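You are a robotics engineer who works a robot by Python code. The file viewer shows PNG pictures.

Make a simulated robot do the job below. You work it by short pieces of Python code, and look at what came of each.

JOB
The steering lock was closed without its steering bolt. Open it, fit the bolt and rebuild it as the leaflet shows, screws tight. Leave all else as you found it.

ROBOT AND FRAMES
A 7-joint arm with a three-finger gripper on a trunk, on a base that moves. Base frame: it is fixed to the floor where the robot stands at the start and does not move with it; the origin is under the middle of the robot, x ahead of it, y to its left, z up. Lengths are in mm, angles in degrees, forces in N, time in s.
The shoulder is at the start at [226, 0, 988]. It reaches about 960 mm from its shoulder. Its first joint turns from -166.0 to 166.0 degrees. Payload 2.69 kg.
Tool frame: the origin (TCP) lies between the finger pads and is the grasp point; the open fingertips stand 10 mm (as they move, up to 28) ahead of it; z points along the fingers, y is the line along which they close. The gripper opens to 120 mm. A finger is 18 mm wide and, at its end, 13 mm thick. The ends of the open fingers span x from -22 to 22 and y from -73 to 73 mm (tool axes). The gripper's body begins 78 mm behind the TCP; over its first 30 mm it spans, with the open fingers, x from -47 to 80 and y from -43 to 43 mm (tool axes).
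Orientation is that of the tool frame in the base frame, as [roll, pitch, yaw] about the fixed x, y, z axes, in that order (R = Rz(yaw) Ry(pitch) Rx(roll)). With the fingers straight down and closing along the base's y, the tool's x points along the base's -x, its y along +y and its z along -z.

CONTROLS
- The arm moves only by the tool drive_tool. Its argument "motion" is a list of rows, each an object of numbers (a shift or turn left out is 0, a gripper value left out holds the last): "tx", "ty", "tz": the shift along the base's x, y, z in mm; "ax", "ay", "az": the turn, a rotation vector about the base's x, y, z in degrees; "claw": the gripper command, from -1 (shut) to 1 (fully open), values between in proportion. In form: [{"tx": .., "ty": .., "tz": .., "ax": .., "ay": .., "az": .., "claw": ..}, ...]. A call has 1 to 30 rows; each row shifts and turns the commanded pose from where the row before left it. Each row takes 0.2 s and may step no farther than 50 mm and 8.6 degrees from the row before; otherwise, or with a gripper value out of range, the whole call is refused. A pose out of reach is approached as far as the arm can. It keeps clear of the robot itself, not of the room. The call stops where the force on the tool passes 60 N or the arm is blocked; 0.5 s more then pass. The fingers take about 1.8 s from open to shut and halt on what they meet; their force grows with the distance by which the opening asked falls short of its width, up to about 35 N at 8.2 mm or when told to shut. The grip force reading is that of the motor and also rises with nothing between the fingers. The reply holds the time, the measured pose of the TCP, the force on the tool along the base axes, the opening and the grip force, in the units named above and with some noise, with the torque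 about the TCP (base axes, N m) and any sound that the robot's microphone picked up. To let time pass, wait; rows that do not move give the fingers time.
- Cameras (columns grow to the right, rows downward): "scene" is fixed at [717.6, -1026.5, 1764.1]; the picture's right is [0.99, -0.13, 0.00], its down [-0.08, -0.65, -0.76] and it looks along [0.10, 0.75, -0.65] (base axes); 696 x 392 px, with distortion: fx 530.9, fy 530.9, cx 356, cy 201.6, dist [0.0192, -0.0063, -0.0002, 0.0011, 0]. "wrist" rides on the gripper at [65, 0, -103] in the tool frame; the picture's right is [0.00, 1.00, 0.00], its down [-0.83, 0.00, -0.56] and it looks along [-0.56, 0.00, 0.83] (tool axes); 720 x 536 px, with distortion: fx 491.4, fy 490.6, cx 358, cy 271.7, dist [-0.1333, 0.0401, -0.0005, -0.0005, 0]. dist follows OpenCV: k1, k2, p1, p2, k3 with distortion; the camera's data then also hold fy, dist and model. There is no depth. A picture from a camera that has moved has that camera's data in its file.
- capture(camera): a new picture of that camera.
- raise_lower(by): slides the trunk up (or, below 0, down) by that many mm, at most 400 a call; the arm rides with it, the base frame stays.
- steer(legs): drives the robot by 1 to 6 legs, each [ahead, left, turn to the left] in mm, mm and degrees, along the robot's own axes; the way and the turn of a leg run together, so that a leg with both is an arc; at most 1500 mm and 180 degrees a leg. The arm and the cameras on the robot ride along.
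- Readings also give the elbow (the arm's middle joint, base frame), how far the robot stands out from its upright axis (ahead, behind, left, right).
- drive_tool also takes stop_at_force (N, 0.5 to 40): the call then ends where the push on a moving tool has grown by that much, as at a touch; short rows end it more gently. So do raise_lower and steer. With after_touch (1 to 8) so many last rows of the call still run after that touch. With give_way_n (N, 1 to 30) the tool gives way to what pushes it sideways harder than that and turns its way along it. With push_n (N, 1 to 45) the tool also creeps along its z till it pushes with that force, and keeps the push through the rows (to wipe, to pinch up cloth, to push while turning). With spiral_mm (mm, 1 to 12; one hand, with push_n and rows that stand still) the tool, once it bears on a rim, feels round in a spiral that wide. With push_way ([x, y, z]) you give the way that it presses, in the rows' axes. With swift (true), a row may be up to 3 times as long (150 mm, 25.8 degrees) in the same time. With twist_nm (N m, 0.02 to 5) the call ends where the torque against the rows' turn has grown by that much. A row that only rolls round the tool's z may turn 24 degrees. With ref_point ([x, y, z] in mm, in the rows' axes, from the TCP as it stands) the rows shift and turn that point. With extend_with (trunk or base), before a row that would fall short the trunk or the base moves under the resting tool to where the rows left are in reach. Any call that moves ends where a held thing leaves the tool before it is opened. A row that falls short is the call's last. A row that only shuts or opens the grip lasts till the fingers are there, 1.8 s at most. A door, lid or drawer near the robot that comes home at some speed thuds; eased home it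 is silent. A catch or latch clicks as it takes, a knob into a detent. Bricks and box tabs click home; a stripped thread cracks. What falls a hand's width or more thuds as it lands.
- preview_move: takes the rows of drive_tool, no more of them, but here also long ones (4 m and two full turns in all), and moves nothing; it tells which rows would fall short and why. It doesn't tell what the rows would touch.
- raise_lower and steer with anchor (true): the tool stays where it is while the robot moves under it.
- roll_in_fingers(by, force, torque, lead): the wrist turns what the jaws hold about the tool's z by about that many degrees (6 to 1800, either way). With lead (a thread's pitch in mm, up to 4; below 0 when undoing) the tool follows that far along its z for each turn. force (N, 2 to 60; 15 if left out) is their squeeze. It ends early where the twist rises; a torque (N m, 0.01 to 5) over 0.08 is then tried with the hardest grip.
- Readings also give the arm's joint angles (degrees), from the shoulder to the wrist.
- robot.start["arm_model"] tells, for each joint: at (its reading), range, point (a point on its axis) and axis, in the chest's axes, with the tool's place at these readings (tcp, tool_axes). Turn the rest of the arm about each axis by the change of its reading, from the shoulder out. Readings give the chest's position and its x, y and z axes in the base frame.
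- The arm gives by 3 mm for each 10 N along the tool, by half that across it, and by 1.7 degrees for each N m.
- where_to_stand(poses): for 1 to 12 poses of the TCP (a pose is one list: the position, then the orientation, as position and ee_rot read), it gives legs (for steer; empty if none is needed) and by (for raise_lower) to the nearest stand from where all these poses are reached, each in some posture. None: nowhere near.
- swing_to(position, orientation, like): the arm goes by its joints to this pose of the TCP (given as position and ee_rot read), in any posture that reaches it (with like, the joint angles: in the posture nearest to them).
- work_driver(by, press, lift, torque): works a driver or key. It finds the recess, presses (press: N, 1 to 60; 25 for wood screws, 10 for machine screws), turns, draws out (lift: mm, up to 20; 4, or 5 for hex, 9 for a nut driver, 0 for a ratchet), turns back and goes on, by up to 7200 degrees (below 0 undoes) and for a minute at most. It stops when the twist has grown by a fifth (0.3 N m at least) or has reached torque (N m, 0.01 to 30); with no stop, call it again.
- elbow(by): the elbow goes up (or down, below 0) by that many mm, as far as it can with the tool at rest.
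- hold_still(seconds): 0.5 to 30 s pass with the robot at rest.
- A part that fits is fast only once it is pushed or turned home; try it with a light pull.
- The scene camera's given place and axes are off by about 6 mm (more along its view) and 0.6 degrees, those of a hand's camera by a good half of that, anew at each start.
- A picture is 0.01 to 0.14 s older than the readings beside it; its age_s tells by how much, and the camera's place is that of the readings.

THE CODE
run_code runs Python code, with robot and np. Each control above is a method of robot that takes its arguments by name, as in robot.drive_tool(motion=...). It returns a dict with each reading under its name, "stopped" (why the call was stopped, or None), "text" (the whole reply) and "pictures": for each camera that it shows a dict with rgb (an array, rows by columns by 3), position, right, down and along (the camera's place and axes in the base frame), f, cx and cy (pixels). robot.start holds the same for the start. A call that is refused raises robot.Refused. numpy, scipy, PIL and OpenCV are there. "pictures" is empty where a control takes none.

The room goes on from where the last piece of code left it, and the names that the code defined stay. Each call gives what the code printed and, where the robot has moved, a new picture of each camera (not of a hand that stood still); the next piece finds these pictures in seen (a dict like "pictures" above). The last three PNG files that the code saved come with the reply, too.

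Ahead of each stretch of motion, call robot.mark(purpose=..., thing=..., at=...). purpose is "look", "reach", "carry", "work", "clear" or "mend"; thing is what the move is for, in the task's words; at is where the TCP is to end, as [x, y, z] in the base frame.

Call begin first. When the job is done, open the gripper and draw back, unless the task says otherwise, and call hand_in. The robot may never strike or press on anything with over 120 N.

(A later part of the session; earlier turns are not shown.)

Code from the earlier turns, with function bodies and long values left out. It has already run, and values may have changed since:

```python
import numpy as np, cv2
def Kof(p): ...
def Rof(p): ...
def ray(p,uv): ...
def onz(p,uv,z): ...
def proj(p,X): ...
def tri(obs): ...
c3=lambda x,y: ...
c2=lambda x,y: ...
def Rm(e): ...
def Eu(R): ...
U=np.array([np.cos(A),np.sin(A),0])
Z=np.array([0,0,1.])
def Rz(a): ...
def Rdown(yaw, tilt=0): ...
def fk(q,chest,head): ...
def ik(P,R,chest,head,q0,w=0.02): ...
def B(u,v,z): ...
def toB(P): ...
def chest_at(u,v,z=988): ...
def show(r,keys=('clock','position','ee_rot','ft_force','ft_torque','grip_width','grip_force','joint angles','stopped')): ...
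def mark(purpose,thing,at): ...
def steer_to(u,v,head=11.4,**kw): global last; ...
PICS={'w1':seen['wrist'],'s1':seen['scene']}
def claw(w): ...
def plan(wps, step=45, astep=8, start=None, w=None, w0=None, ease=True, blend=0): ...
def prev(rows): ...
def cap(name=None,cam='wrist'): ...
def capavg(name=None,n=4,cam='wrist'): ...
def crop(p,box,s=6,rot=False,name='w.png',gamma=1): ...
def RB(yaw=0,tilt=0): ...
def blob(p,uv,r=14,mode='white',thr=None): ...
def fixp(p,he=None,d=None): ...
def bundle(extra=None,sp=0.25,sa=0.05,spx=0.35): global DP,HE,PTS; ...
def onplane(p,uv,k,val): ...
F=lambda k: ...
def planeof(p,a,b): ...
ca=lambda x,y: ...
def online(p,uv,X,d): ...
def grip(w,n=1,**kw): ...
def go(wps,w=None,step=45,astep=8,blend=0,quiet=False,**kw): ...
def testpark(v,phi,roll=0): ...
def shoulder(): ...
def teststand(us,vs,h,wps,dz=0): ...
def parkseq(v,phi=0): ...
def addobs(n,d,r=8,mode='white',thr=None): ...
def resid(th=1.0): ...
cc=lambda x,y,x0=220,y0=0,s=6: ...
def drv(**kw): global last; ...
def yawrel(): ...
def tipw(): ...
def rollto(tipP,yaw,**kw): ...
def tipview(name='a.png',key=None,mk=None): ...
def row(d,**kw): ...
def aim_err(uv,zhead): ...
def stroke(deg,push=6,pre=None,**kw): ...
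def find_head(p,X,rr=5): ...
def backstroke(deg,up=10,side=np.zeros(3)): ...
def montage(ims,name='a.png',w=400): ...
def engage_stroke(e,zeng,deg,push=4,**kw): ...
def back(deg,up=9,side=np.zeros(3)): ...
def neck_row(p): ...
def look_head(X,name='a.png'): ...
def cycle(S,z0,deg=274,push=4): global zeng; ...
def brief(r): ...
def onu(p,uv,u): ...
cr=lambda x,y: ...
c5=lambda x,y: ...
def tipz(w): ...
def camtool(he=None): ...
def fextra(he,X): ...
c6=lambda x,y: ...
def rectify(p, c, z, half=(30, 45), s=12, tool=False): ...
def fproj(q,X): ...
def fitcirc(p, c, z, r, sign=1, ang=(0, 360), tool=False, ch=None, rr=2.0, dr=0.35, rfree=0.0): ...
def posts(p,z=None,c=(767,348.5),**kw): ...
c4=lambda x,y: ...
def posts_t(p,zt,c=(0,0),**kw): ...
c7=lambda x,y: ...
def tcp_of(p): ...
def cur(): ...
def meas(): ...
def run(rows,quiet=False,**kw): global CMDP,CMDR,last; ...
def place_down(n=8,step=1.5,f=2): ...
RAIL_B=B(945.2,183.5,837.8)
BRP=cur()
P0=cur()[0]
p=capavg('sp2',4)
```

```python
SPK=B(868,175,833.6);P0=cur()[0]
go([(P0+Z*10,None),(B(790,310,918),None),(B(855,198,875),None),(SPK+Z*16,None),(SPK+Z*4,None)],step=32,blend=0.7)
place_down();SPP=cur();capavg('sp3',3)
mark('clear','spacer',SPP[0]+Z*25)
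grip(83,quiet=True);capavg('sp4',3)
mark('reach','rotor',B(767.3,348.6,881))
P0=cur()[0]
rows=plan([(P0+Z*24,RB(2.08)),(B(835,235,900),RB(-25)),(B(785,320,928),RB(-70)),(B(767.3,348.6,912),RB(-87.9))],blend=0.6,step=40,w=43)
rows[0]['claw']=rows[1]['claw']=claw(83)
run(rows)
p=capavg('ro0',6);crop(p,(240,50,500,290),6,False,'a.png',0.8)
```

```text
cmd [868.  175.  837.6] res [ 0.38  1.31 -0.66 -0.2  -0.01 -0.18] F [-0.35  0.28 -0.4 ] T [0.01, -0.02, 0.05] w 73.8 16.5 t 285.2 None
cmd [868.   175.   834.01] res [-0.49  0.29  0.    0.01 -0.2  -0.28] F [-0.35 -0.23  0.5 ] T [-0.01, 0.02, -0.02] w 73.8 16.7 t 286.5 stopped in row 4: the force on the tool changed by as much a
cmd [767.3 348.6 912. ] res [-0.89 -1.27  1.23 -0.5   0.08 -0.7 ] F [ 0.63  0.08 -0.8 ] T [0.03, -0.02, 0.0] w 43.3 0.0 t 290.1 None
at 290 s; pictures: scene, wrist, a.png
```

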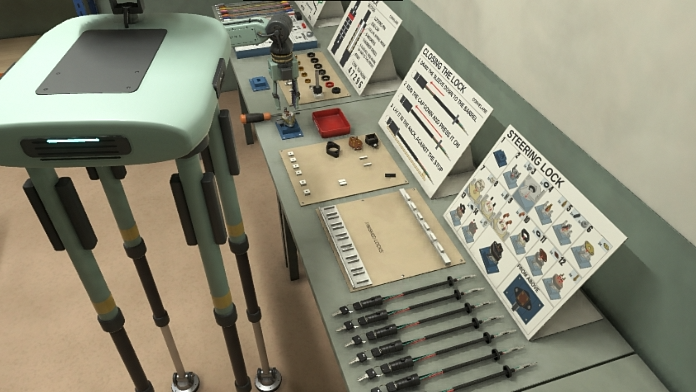

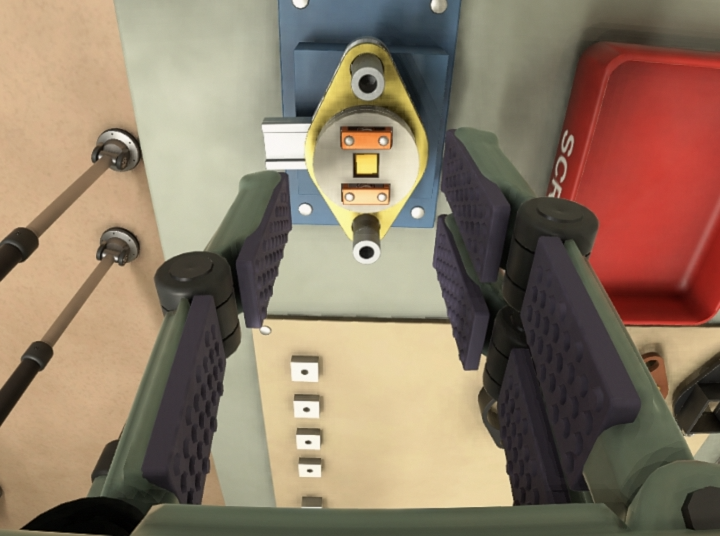

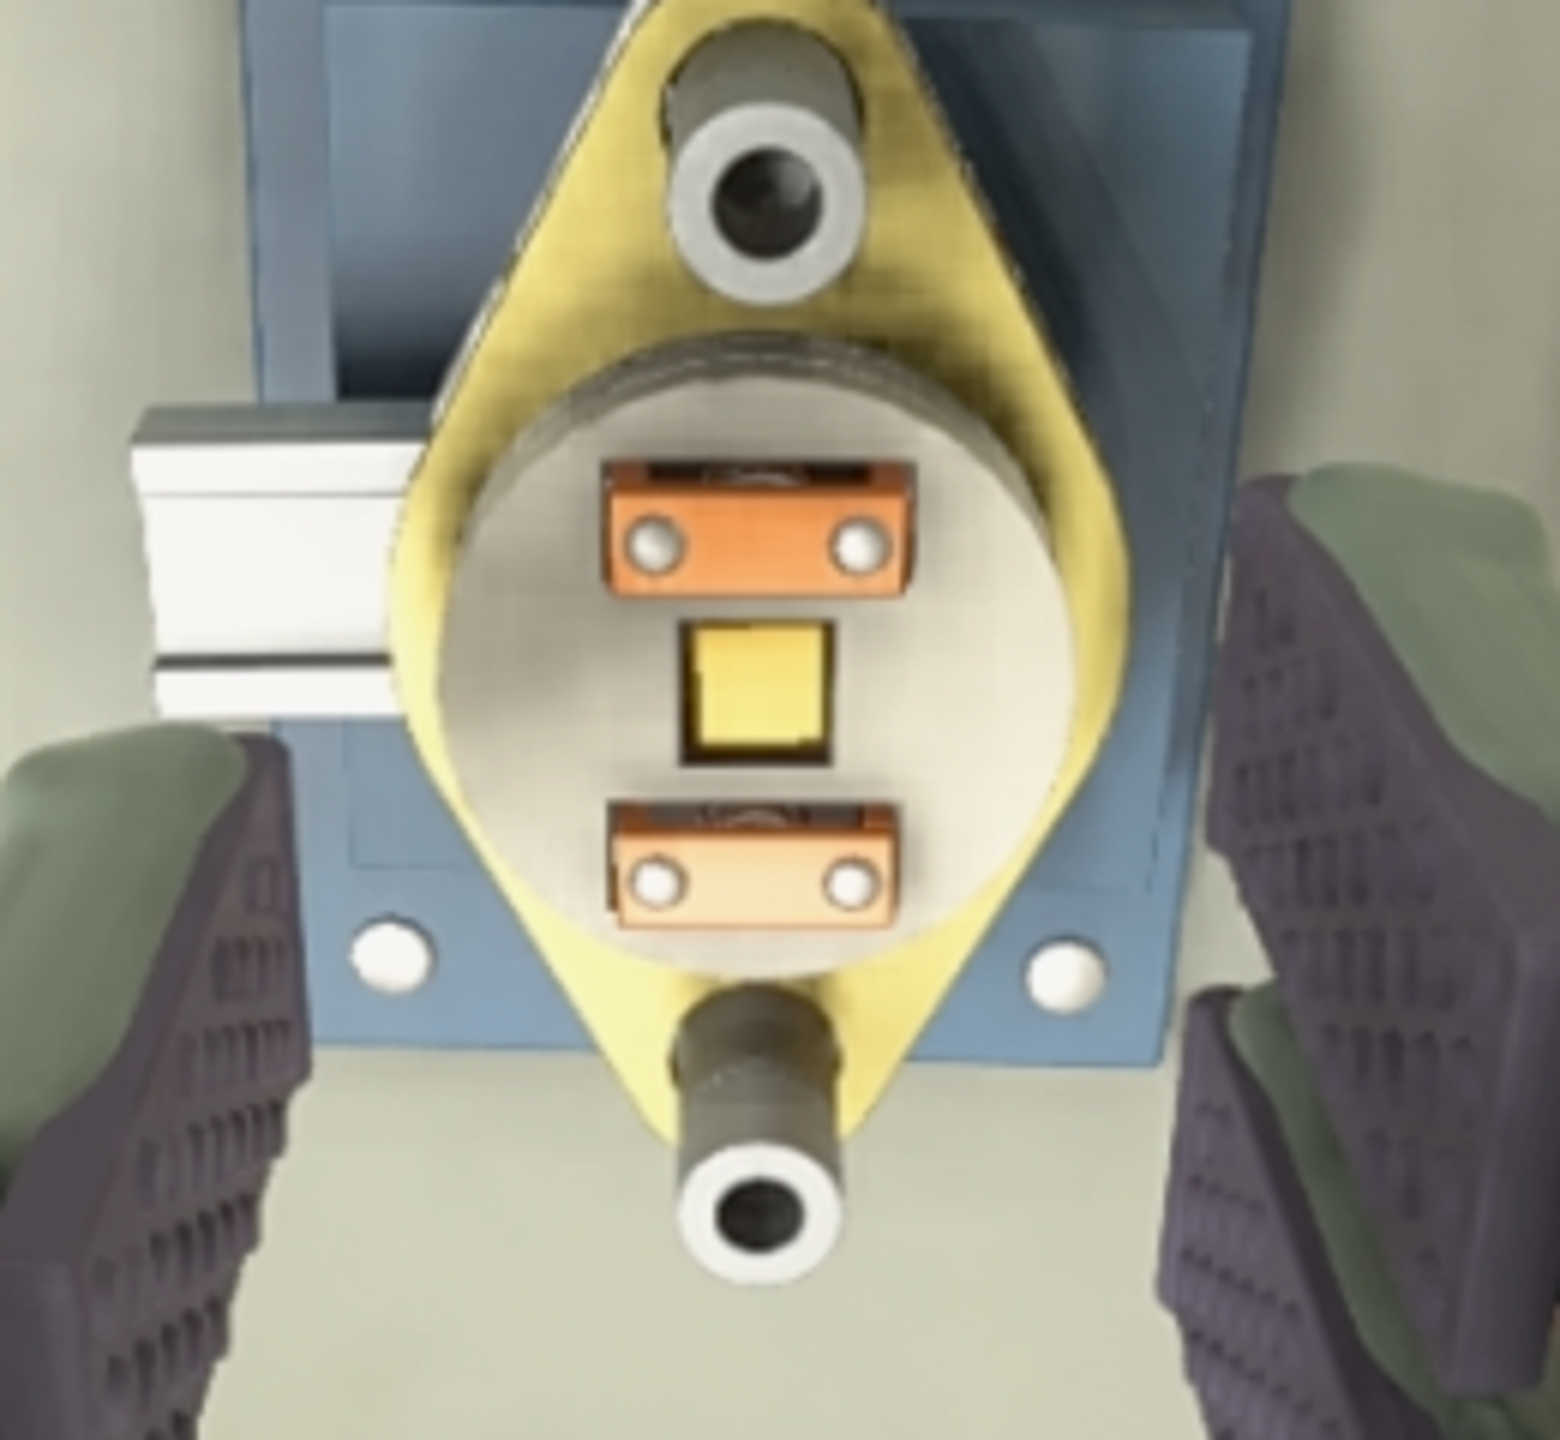

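```python
c=camtool();c8=lambda x,y:cc(x,y,240,50,6);zt=912-869.2
def posts_x(p,zt,c=(0,0),**kw):
    a=fitcirc(p,(c[0]+29,c[1]),zt,2.65,-1,tool=True,**kw);b=fitcirc(p,(c[0]-29,c[1]),zt,2.65,-1,tool=True,**kw);d=a[0]-b[0]
    yw=np.degrees(np.arctan2(-d[1],d[0]));print('posts(tool)',a,b,'mid',(a[0]+b[0])/2,'len %.2f yaw %.2f'%(np.linalg.norm(d),yw));return (a[0]+b[0])/2,yw,np.linalg.norm(d)
m,yw,L=posts_x(p,zt)
for z in (858,860,861,862,864):
    Q=np.array([onplane(c,c8(*xy),2,912-z) for xy in [(680,620),(835,620),(833,767),(681,767)]]);S=np.array([onplane(c,c8(*xy),2,912-z) for xy in [(696,622),(822,622),(822,743),(699,746)]])
    print(z,Q.mean(0)[:2],np.ptp(Q,axis=0)[:2],S.mean(0)[:2],np.ptp(S,axis=0)[:2],onplane(c,c8(437,690),2,912-z)[:2],onplane(c,c8(1076,690),2,912-z)[:2],onplane(c,c8(760,377),2,912-z)[0],onplane(c,c8(760,978),2,912-z)[0])
print('base edge',onplane(c,c8(760,332),2,912-850.9))
```

```text
posts(tool) (array([29.94,  0.61]), 2.65, np.float64(126.9)) (array([-27.82,   1.03]), 2.65, np.float64(156.9)) mid [1.06 0.82] len 57.76 yaw 0.42
858 [0.04 0.71] [8.92 8.78] [0.68 0.84] [7.5  7.22] [  0.28 -17.43] [ 0.46 18.79] 18.233491173470597 -18.001278624917127
860 [0.84 0.67] [8.81 8.67] [1.47 0.8 ] [7.4  7.13] [  1.07 -17.25] [ 1.25 18.52] 18.799505249321783 -16.976203050682948
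861 [1.24 0.64] [8.75 8.61] [1.86 0.78] [7.36 7.08] [  1.47 -17.15] [ 1.64 18.39] 19.082512287247376 -16.463665263565836
862 [1.64 0.62] [8.7  8.56] [2.26 0.75] [7.31 7.04] [  1.87 -17.06] [ 2.04 18.25] 19.36551932517297 -15.951127476448754
864 [2.43 0.58] [8.58 8.45] [3.05 0.71] [7.21 6.95] [  2.66 -16.87] [ 2.83 17.98] 19.931533401024147 -14.92605190221456
base edge [18.77  0.74 61.1 ]
at 290 s; pictures: none, as the robot has not moved
```

```python
P,R=cur();T=P+R@np.array([1.55,0.55,0]);T[2]=881
go([(T+Z*14,None),(T,None)],step=14,quiet=True)
p=capavg('ro1',4);posts_x(p,881-869.2)
run([dict(claw=claw(31)),dict(),dict(),dict()])
RO0=cur();p=capavg('ro2',5);posts_x(p,881-869.2);crop(p,(230,80,510,340),5,False,'a.png',0.8)
mark('carry','rotor',B(800,150,836))
run([dict(tz=2)]*7,stop_at_force=4)
p=capavg('ro3',5);crop(p,(230,80,510,340),5,False,'b.png',0.8)
```

```text
posts(tool) (array([27.16,  0.34]), 2.65, np.float64(108.1)) (array([-30.79,   0.61]), 2.65, np.float64(157.9)) mid [-1.82  0.47] len 57.95 yaw 0.26
cmd [767.79 350.17 881.  ] res [-1.   -0.26 -0.43 -0.41  0.29 -0.5 ] F [-0.02 -0.1  -0.3 ] T [-0.01, 0.01, 0.01] w 35.3 16.6 t 292.6 None
    ['grip_force: 16.6']
posts(tool) (array([27.21,  0.31]), 2.65, np.float64(105.9)) (array([-30.79,   0.56]), 2.65, np.float64(156.8)) mid [-1.79  0.43] len 58.00 yaw 0.25
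cmd [767.79 350.17 895.  ] res [-0.7  -0.   -0.59 -0.41  0.29 -0.5 ] F [0.65 1.2  0.4 ] T [0.03, 0.02, 0.05] w 35.3 16.9 t 294.3 None
at 294 s; pictures: scene, wrist, a.png, b.png
```

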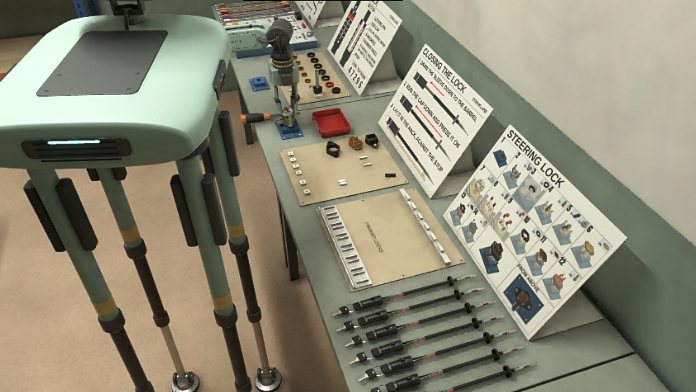

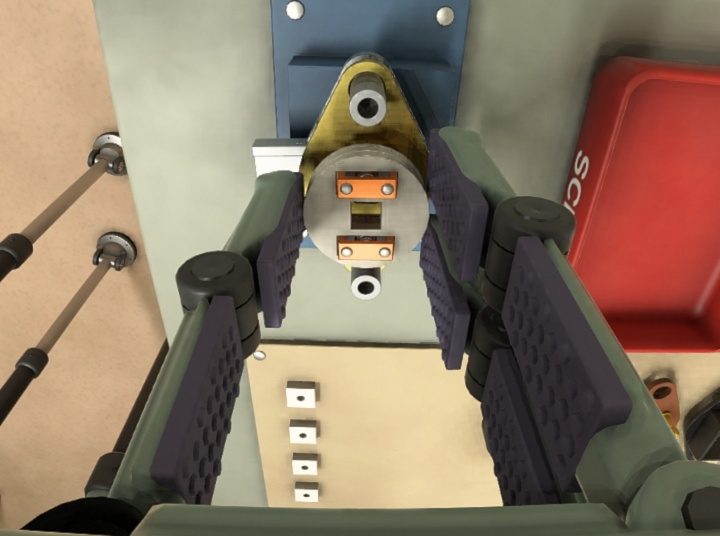

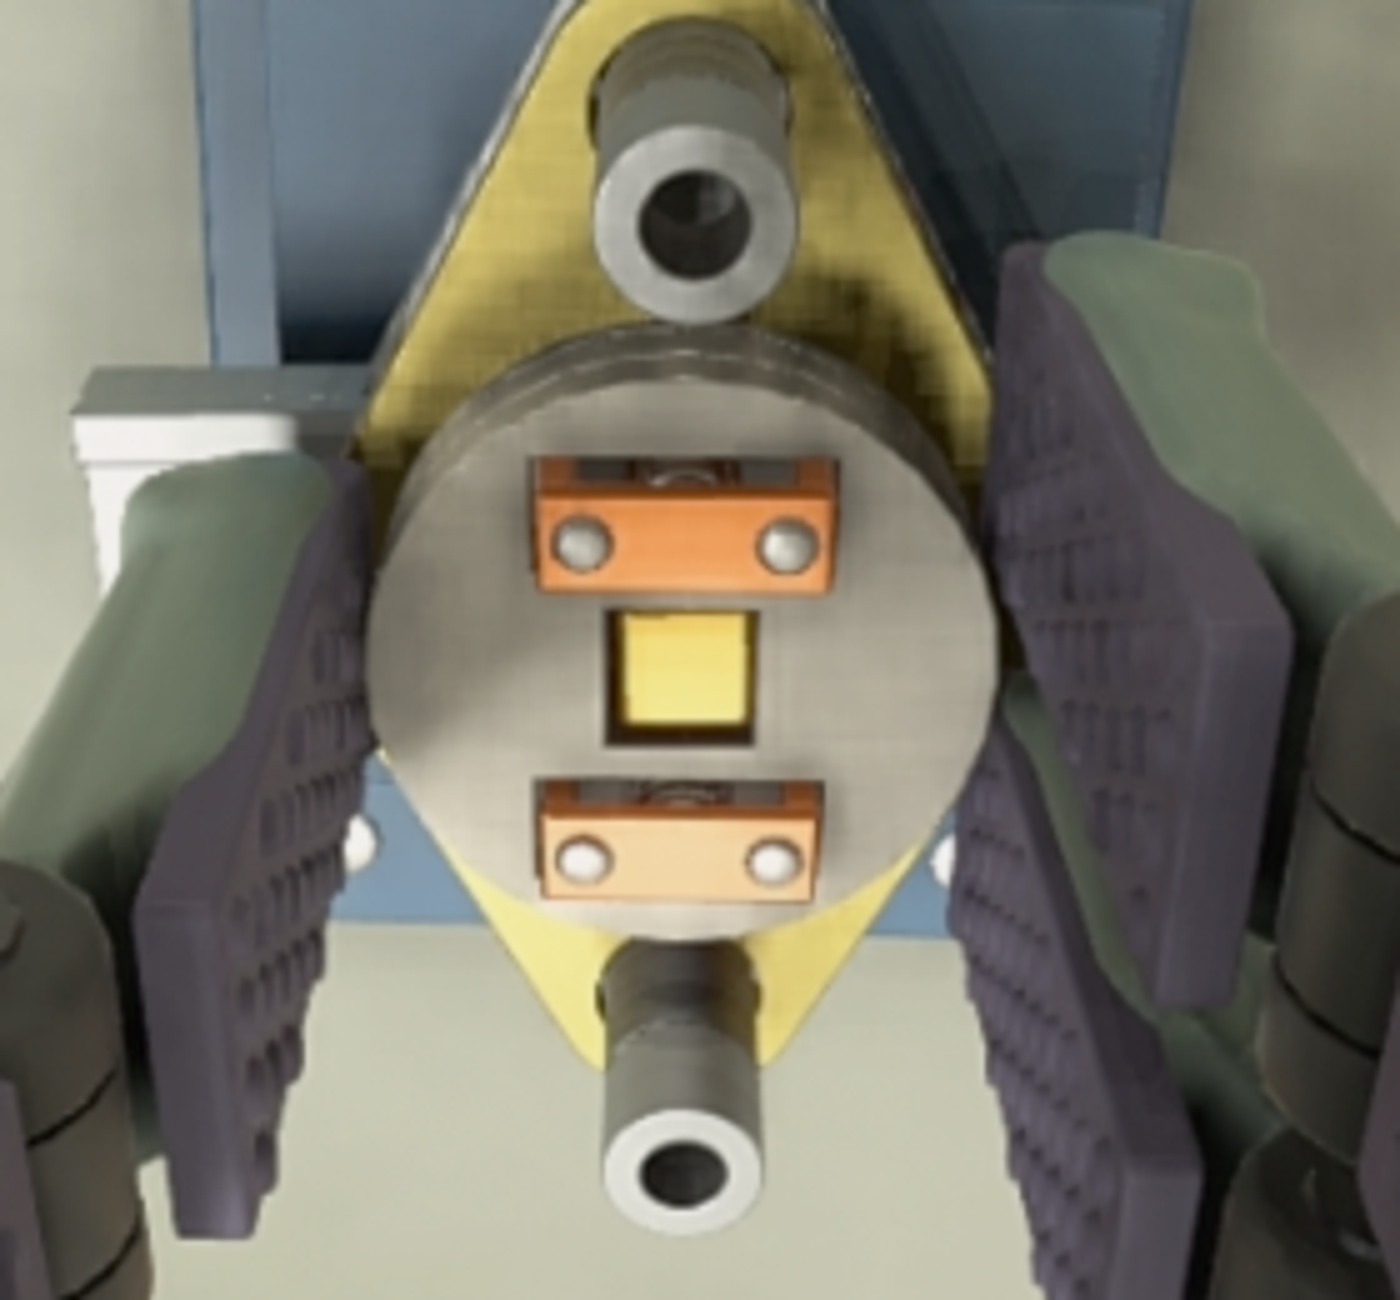

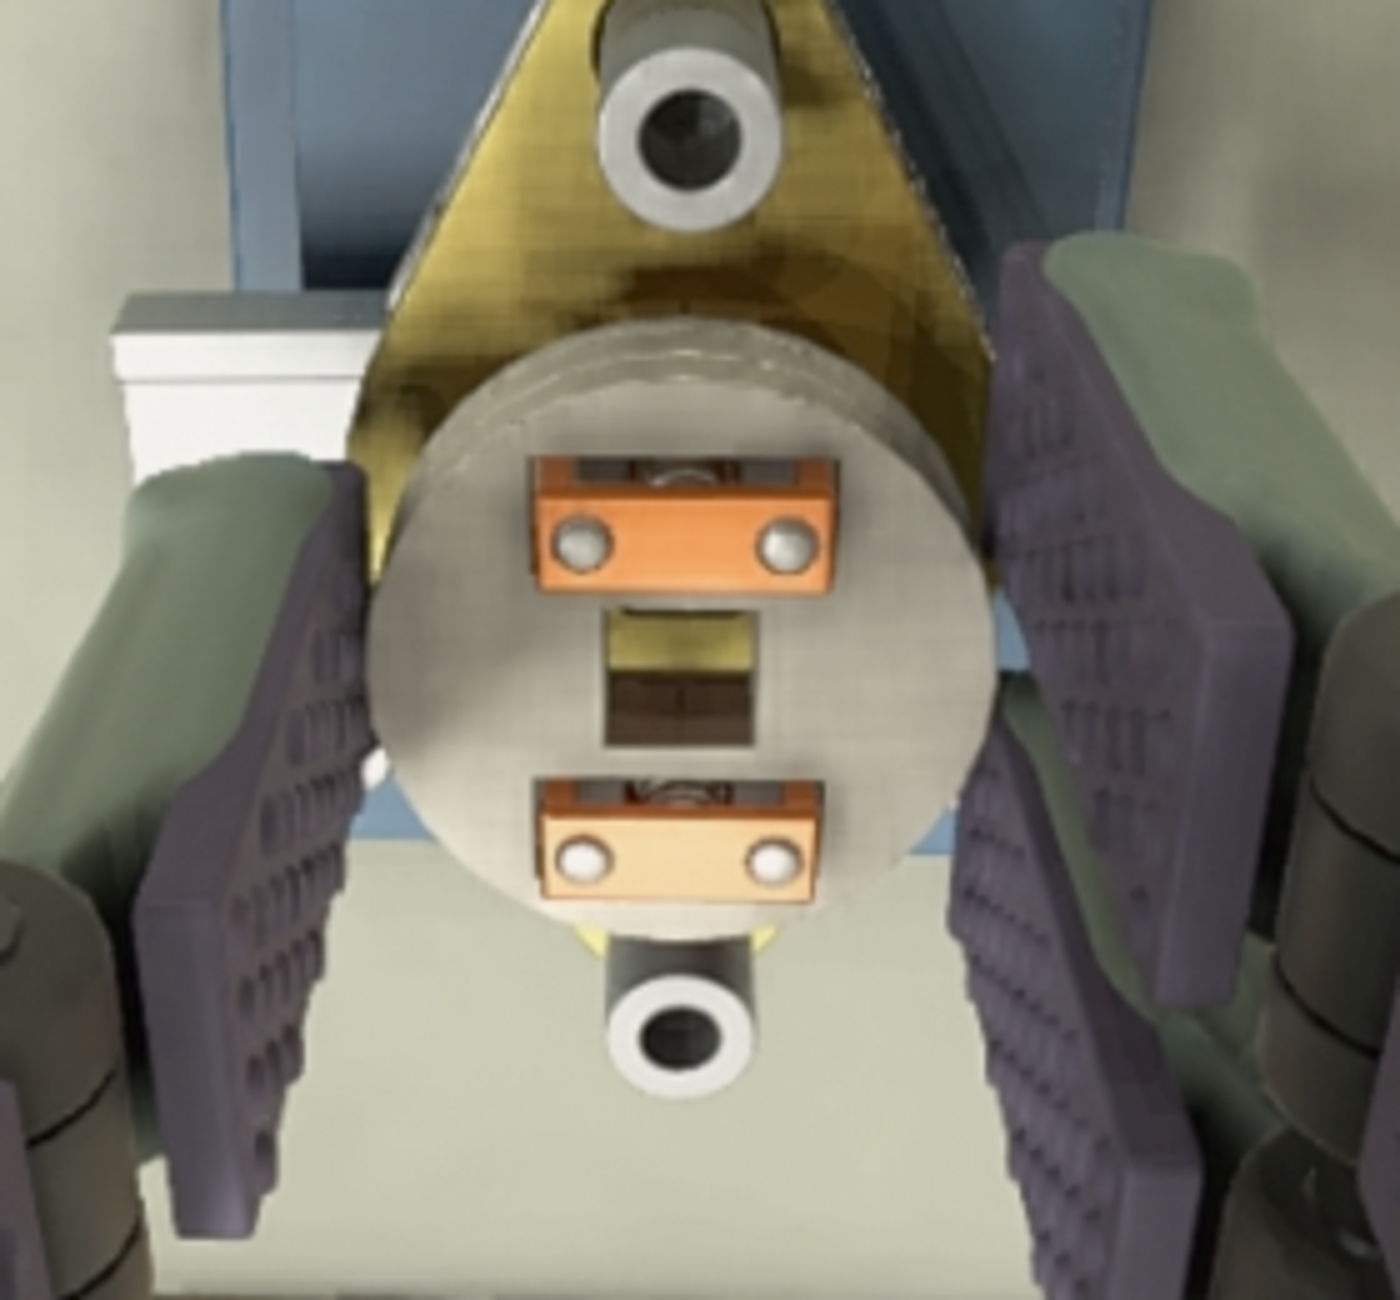

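```python
posts_x(PICS['ro3'],895-869.2)
ROK=B(800,150,836);P0=cur()[0]
go([(P0+Z*20,None),(B(775,310,920),None),(B(796,185,880),None),(ROK+Z*17,None),(ROK+Z*4,None)],step=24,blend=0.7)
place_down();ROP=cur();capavg('ro4',4)
mark('clear','rotor',ROP[0]+Z*25)
grip(43,quiet=True);p=capavg('ro5',4);crop(p,(230,80,510,340),4,False,'b.png',0.8)
mark('reach','yellow plate',B(767,348.3,870))
P0=cur()[0]
rows=plan([(P0+Z*24,None),(B(792,215,905),RB(-62)),(B(772,322,925),RB(-15)),(B(767.1,348.2,902),RB(2.08))],blend=0.6,step=40,w=83)+[dict()]
rows[0]['claw']=rows[1]['claw']=claw(43)
run(rows)
p=capavg('y0',6);crop(p,(220,30,520,240),6,False,'a.png',0.8);posts_t(p,902-869.2)
```

```text
posts(tool) (array([27.48,  0.34]), 2.65, np.float64(127.0)) (array([-30.77,   0.59]), 2.65, np.float64(154.6)) mid [-1.64  0.46] len 58.25 yaw 0.24
cmd [800. 150. 840.] res [-0.49  0.21  0.6  -0.41  0.29 -0.5 ] F [-0.2   0.55  0.4 ] T [0.01, 0.03, -0.01] w 35.3 16.1 t 297.2 None
cmd [800.   150.   836.32] res [-0.7  -0.57  0.   -0.41  0.29 -0.5 ] F [-0.1  -0.49  0.  ] T [0.04, 0.03, -0.03] w 35.3 16.8 t 298.6 stopped in row 5: the force on the tool changed by as much a
cmd [767.1 348.2 902. ] res [ 0.95  0.11  0.25 -0.49 -0.22 -0.18] F [-0.67 -0.27  0.5 ] T [0.04, -0.01, 0.0] w 82.9 0.1 t 302.2 None
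posts(tool) (array([ -0.03, -28.28]), 2.65, np.float64(97.3)) (array([-0.24, 29.91]), 2.65, np.float64(86.6)) mid [-0.14  0.82] len 58.19 yaw -0.20
at 302 s; pictures: scene, wrist, b.png, a.png
```

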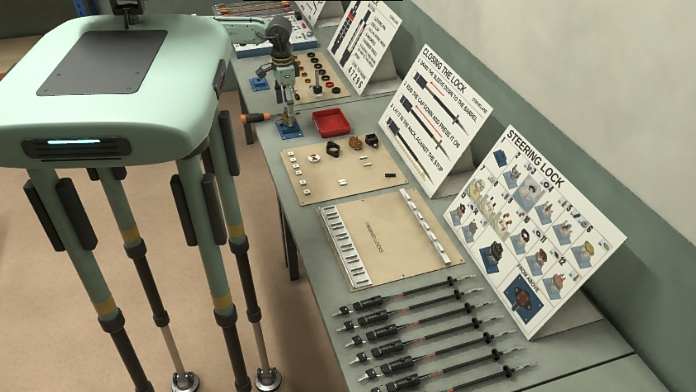

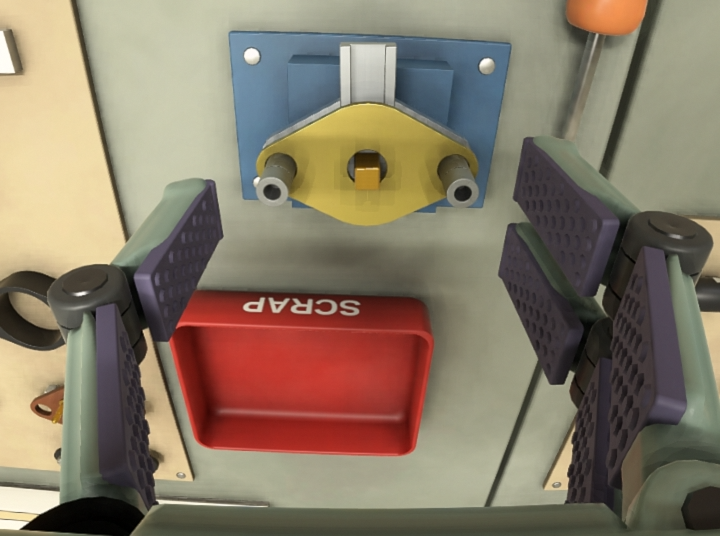

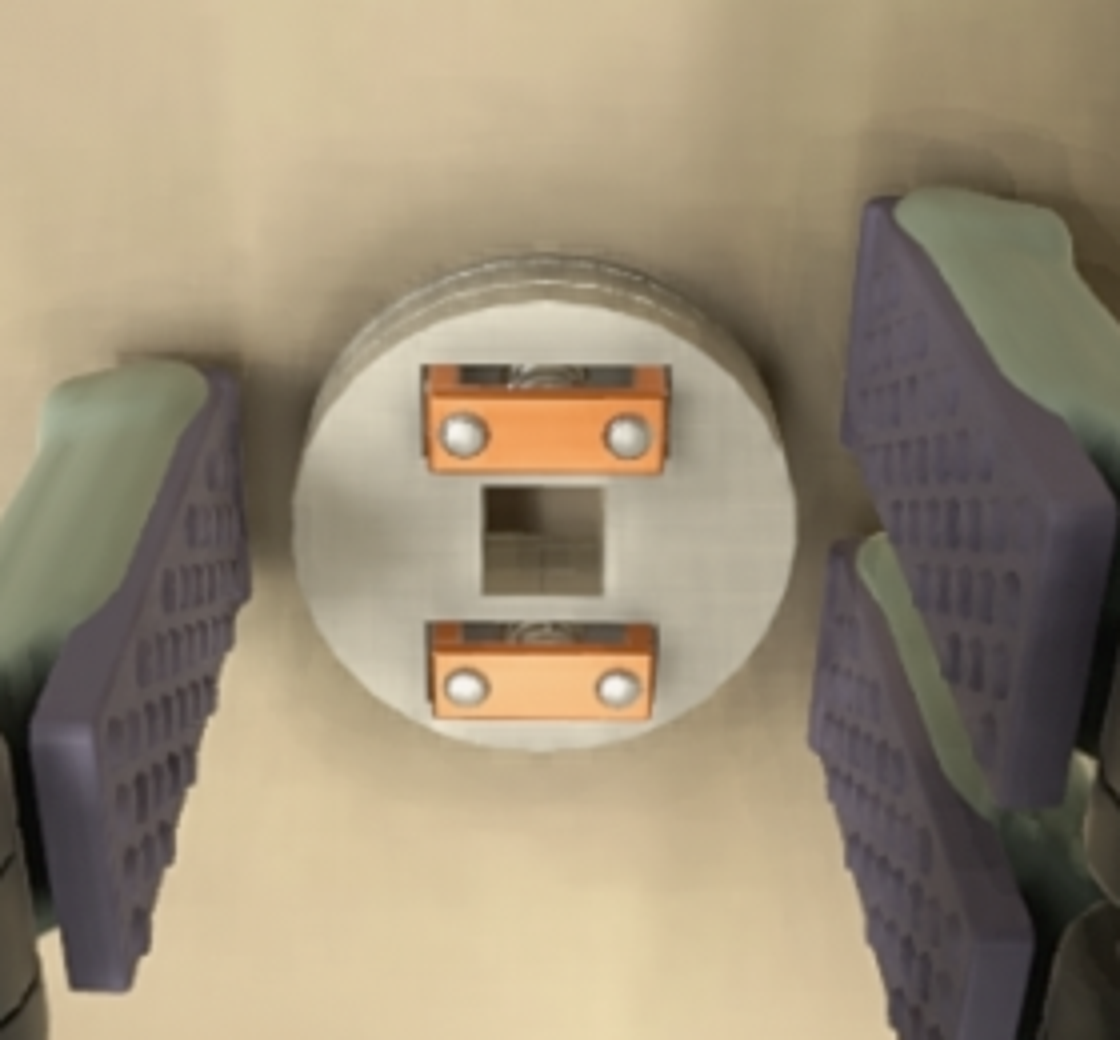

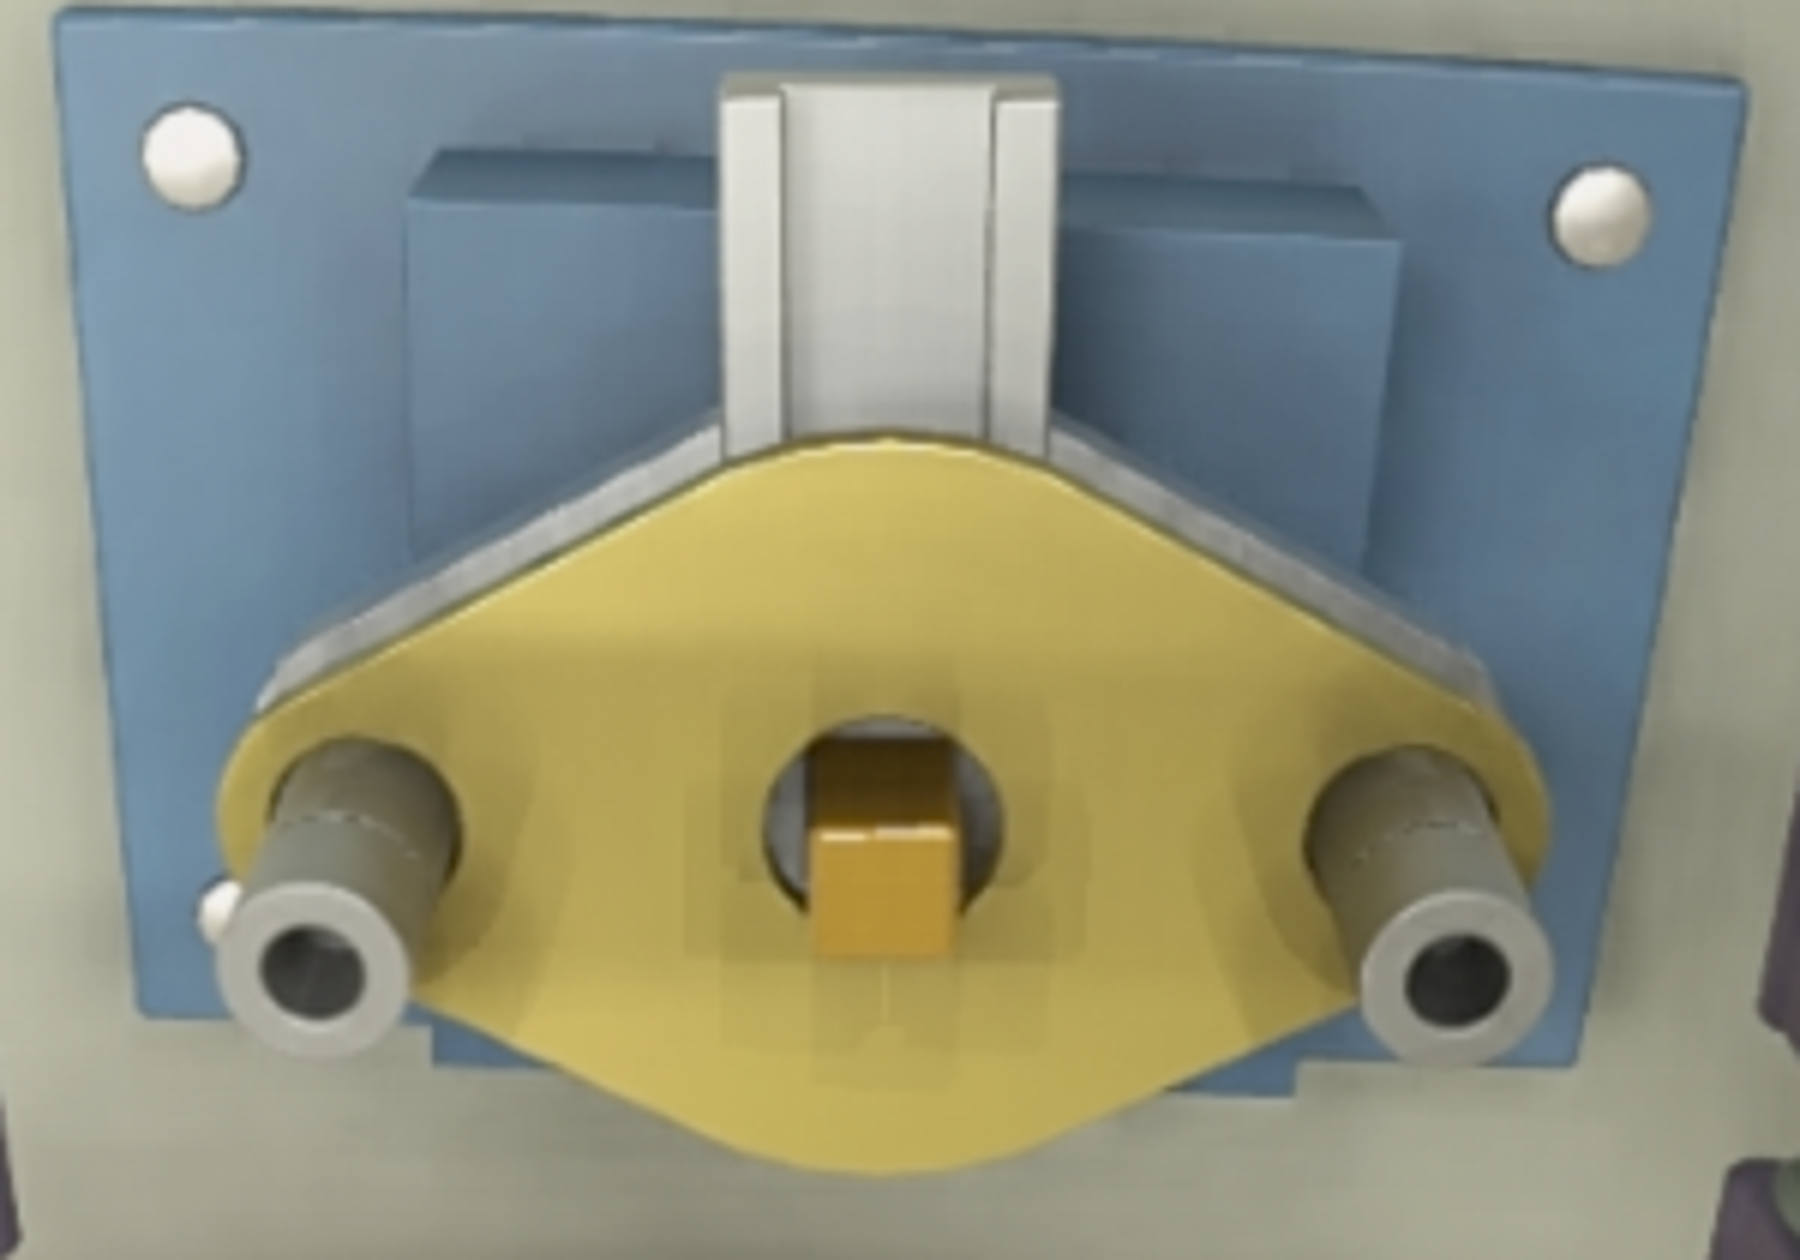

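```python
run(plan([(B(767.1,348.55,871),None)],step=14)+[dict()],quiet=True)
p=capavg('y1',4);m,yw,L=posts_t(p,871-869.2)
P,R=cur();d=R@np.array([np.clip(m[0]+1.2,-1,1),np.clip(m[1]-0.45,-1,1),0])
run([row(d,claw=claw(69.5)),dict(),dict(),dict()])
YE0=cur();p=capavg('y2',5);posts_t(p,871-869.2)
mark('carry','yellow plate',B(945.4,86.5,835.5))
run([dict(tz=2)]+[dict(tz=3)]*3,stop_at_force=4)
p=capavg('y3',4);crop(p,(180,60,550,330),4,False,'a.png',0.8)
```

```text
posts(tool) (array([ -1.14, -29.17]), 2.65, np.float64(109.5)) (array([-1.29, 29.41]), 2.65, np.float64(95.3)) mid [-1.22  0.12] len 58.58 yaw -0.15
cmd [767.13 348.22 871.  ] res [ 0.36 -0.07 -0.11 -0.49 -0.22 -0.28] F [-0.02 -0.1   1.2 ] T [-0.01, 0.01, 0.01] w 74.0 13.5 t 304.8 None
    ['grip_force: 13.5']
posts(tool) (array([ -0.77, -29.05]), 2.65, np.float64(105.3)) (array([-0.98, 29.37]), 2.65, np.float64(87.2)) mid [-0.87  0.16] len 58.42 yaw -0.20
cmd [767.13 348.22 882.  ] res [ 0.02 -0.18  0.11 -0.49 -0.22 -0.28] F [-0.14 -0.69 -0.9 ] T [-0.02, 0.01, 0.02] w 74.0 13.3 t 306.0 None
at 306 s; pictures: scene, wrist, a.png
```

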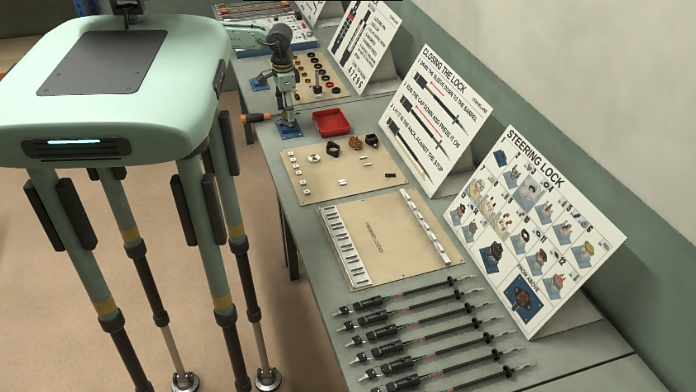

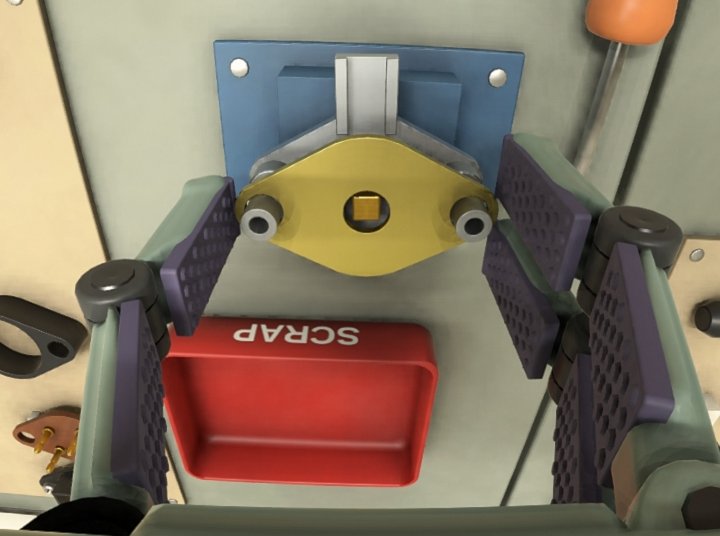

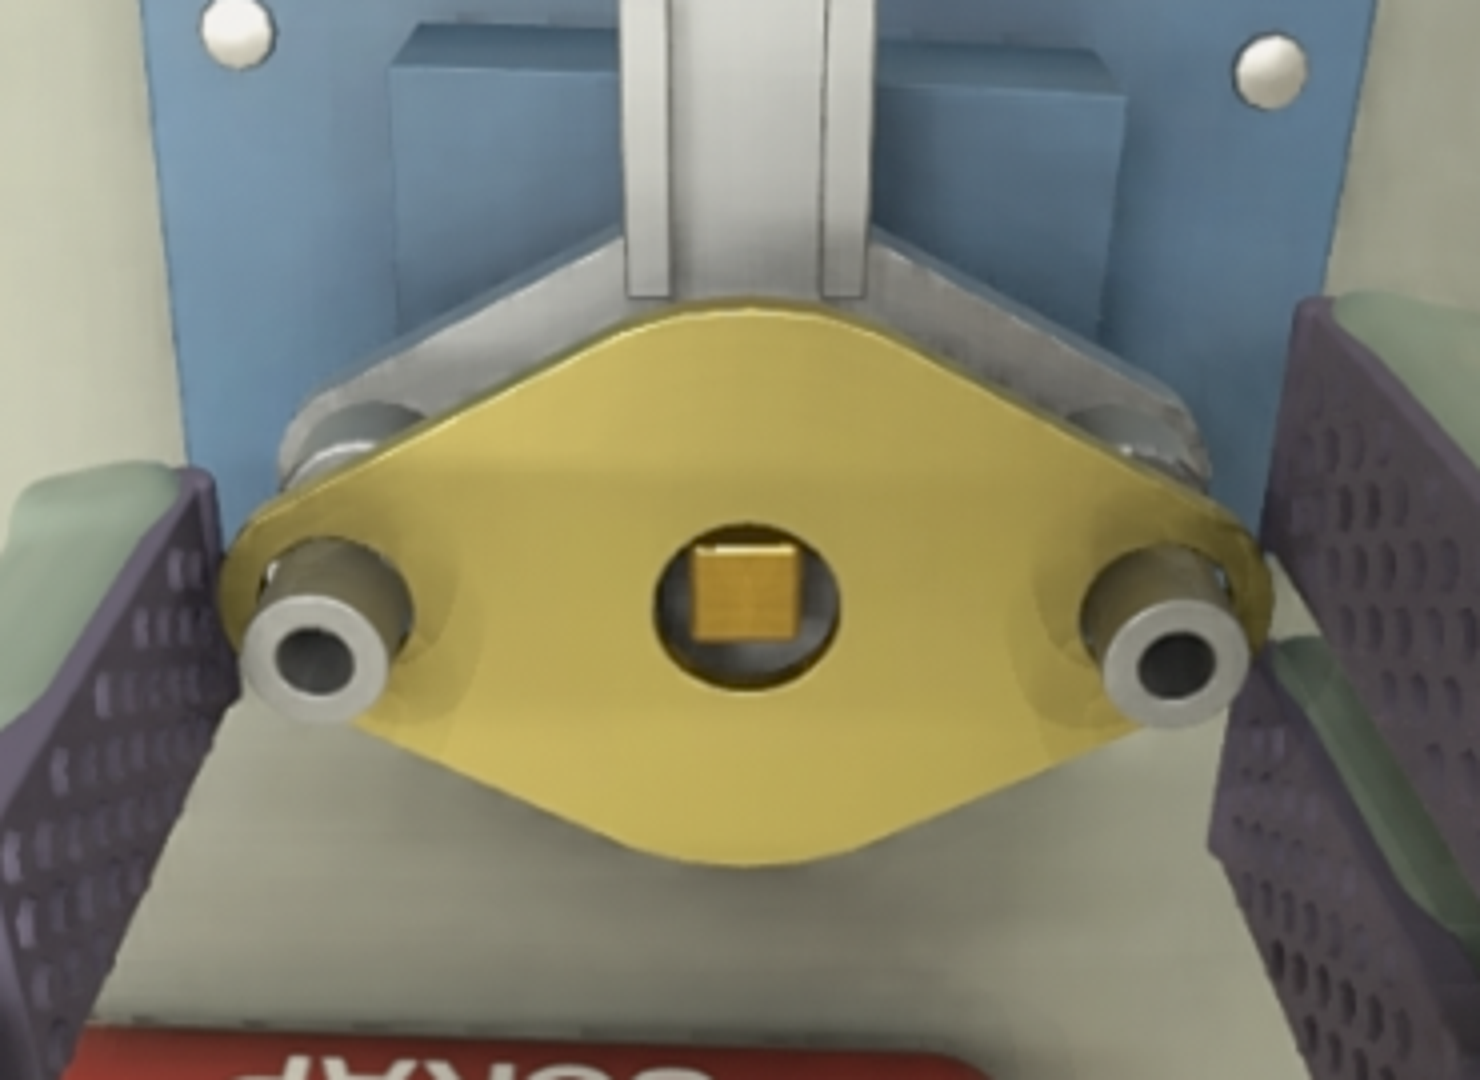

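```python
run([dict(tz=3)]*4+[dict()],quiet=True);p=capavg('y4',5);posts_t(p,894-869.2)
RAIL_Y=B(945.4,87,835.2);P0=cur()[0]
go([(P0+Z*14,None),(B(795,310,915),None),(B(925,120,880),None),(RAIL_Y+Z*18,None),(RAIL_Y+Z*4,None)],step=34,blend=0.7)
place_down();YEP=cur();p=capavg('y5',4)
```

```text
posts(tool) (array([ -0.32, -27.84]), 2.65, np.float64(73.3)) (array([-0.65, 30.32]), 2.65, np.float64(54.2)) mid [-0.49  1.24] len 58.16 yaw -0.32
cmd [945.4  87.  839.2] res [ 0.17  0.91 -0.39 -0.49 -0.22 -0.28] F [ 0.02 -0.41 -0.9 ] T [0.01, 0.03, 0.0] w 74.0 13.3 t 310.1 None
cmd [945.4   87.   835.56] res [ 0.04  0.02  0.   -0.49 -0.22 -0.28] F [-0.12 -0.59  1.  ] T [0.02, -0.03, 0.02] w 74.0 13.4 t 311.5 stopped in row 5: the force on the tool changed by as much a
at 311 s; pictures: scene, wrist
```

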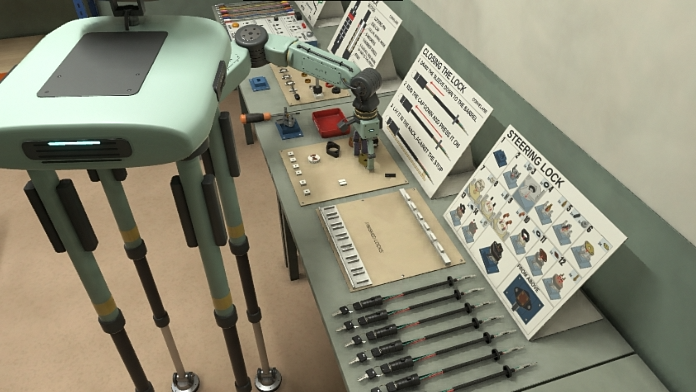

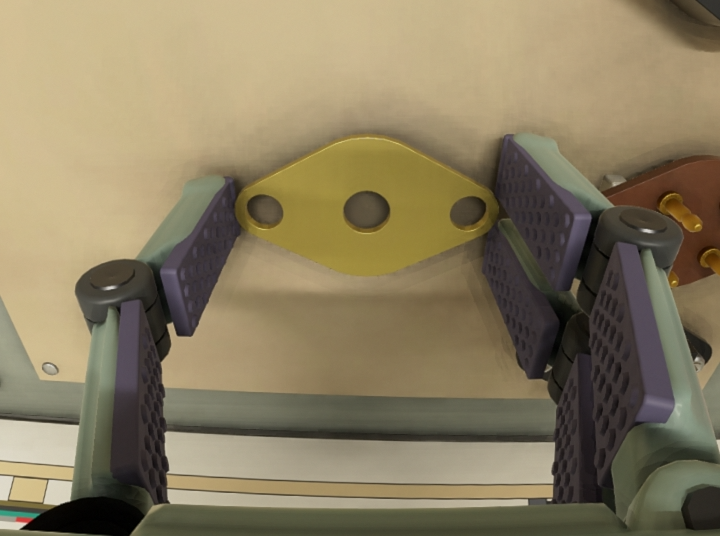

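```python
q=F('w2');h2=lambda x,y:(x/2-.25,y/2-.25)
for z in (812,814):
    Cb=np.array([toB(onz(q,h2(*xy),z)) for xy in [(567.5,457),(603,451),(627,543),(594,548)]]);print(z,Cb[:,:2].ravel(),Cb.mean(0),np.linalg.norm(Cb[1]-Cb[0]),np.linalg.norm(Cb[2]-Cb[1]))
d=Cb[2]+Cb[3]-Cb[0]-Cb[1];BYAW=np.degrees(np.arctan2(d[1],d[0]));print(BYAW)
BOLT=B(*Cb.mean(0)[:2],0)
mark('clear','yellow plate',YEP[0]+Z*25)
grip(82,quiet=True);capavg('y6',4)
mark('reach','steering bolt',BOLT+Z*838)
P0=cur()[0];RBO=RB(BYAW)
rows=plan([(P0+Z*24,None),(BOLT+B(-20,30,878),RB(BYAW*.7)),(BOLT-Rz(BYAW)@U*6+Z*862,RBO)],blend=0.6,step=26,w=26)+[dict()]*2
rows[0]['claw']=rows[1]['claw']=claw(82)
run(rows)
p=capavg('bo0',6);crop(p,(260,90,470,290),7,False,'a.png',0.6)
```

```text
812 [ 977.95    0.22  981.19    9.73 1010.08   -0.73 1006.85  -10.05] [994.02  -0.21 812.  ] 10.049449178548155 30.723540771136026
814 [ 977.15    1.06  980.37   10.49 1009.01    0.13 1005.81   -9.12] [993.09   0.64 814.  ] 9.964165382480937 30.46280805444314
-19.729159291987585
cmd [987.44   2.67 862.  ] res [ 0.3   0.85 -0.06 -0.26 -0.12 -0.27] F [0.22 0.06 1.2 ] T [0.01, -0.01, 0.02] w 26.2 0.0 t 313.7 None
    ['grip_force: 0.0']
at 314 s; pictures: scene, wrist, a.png
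```

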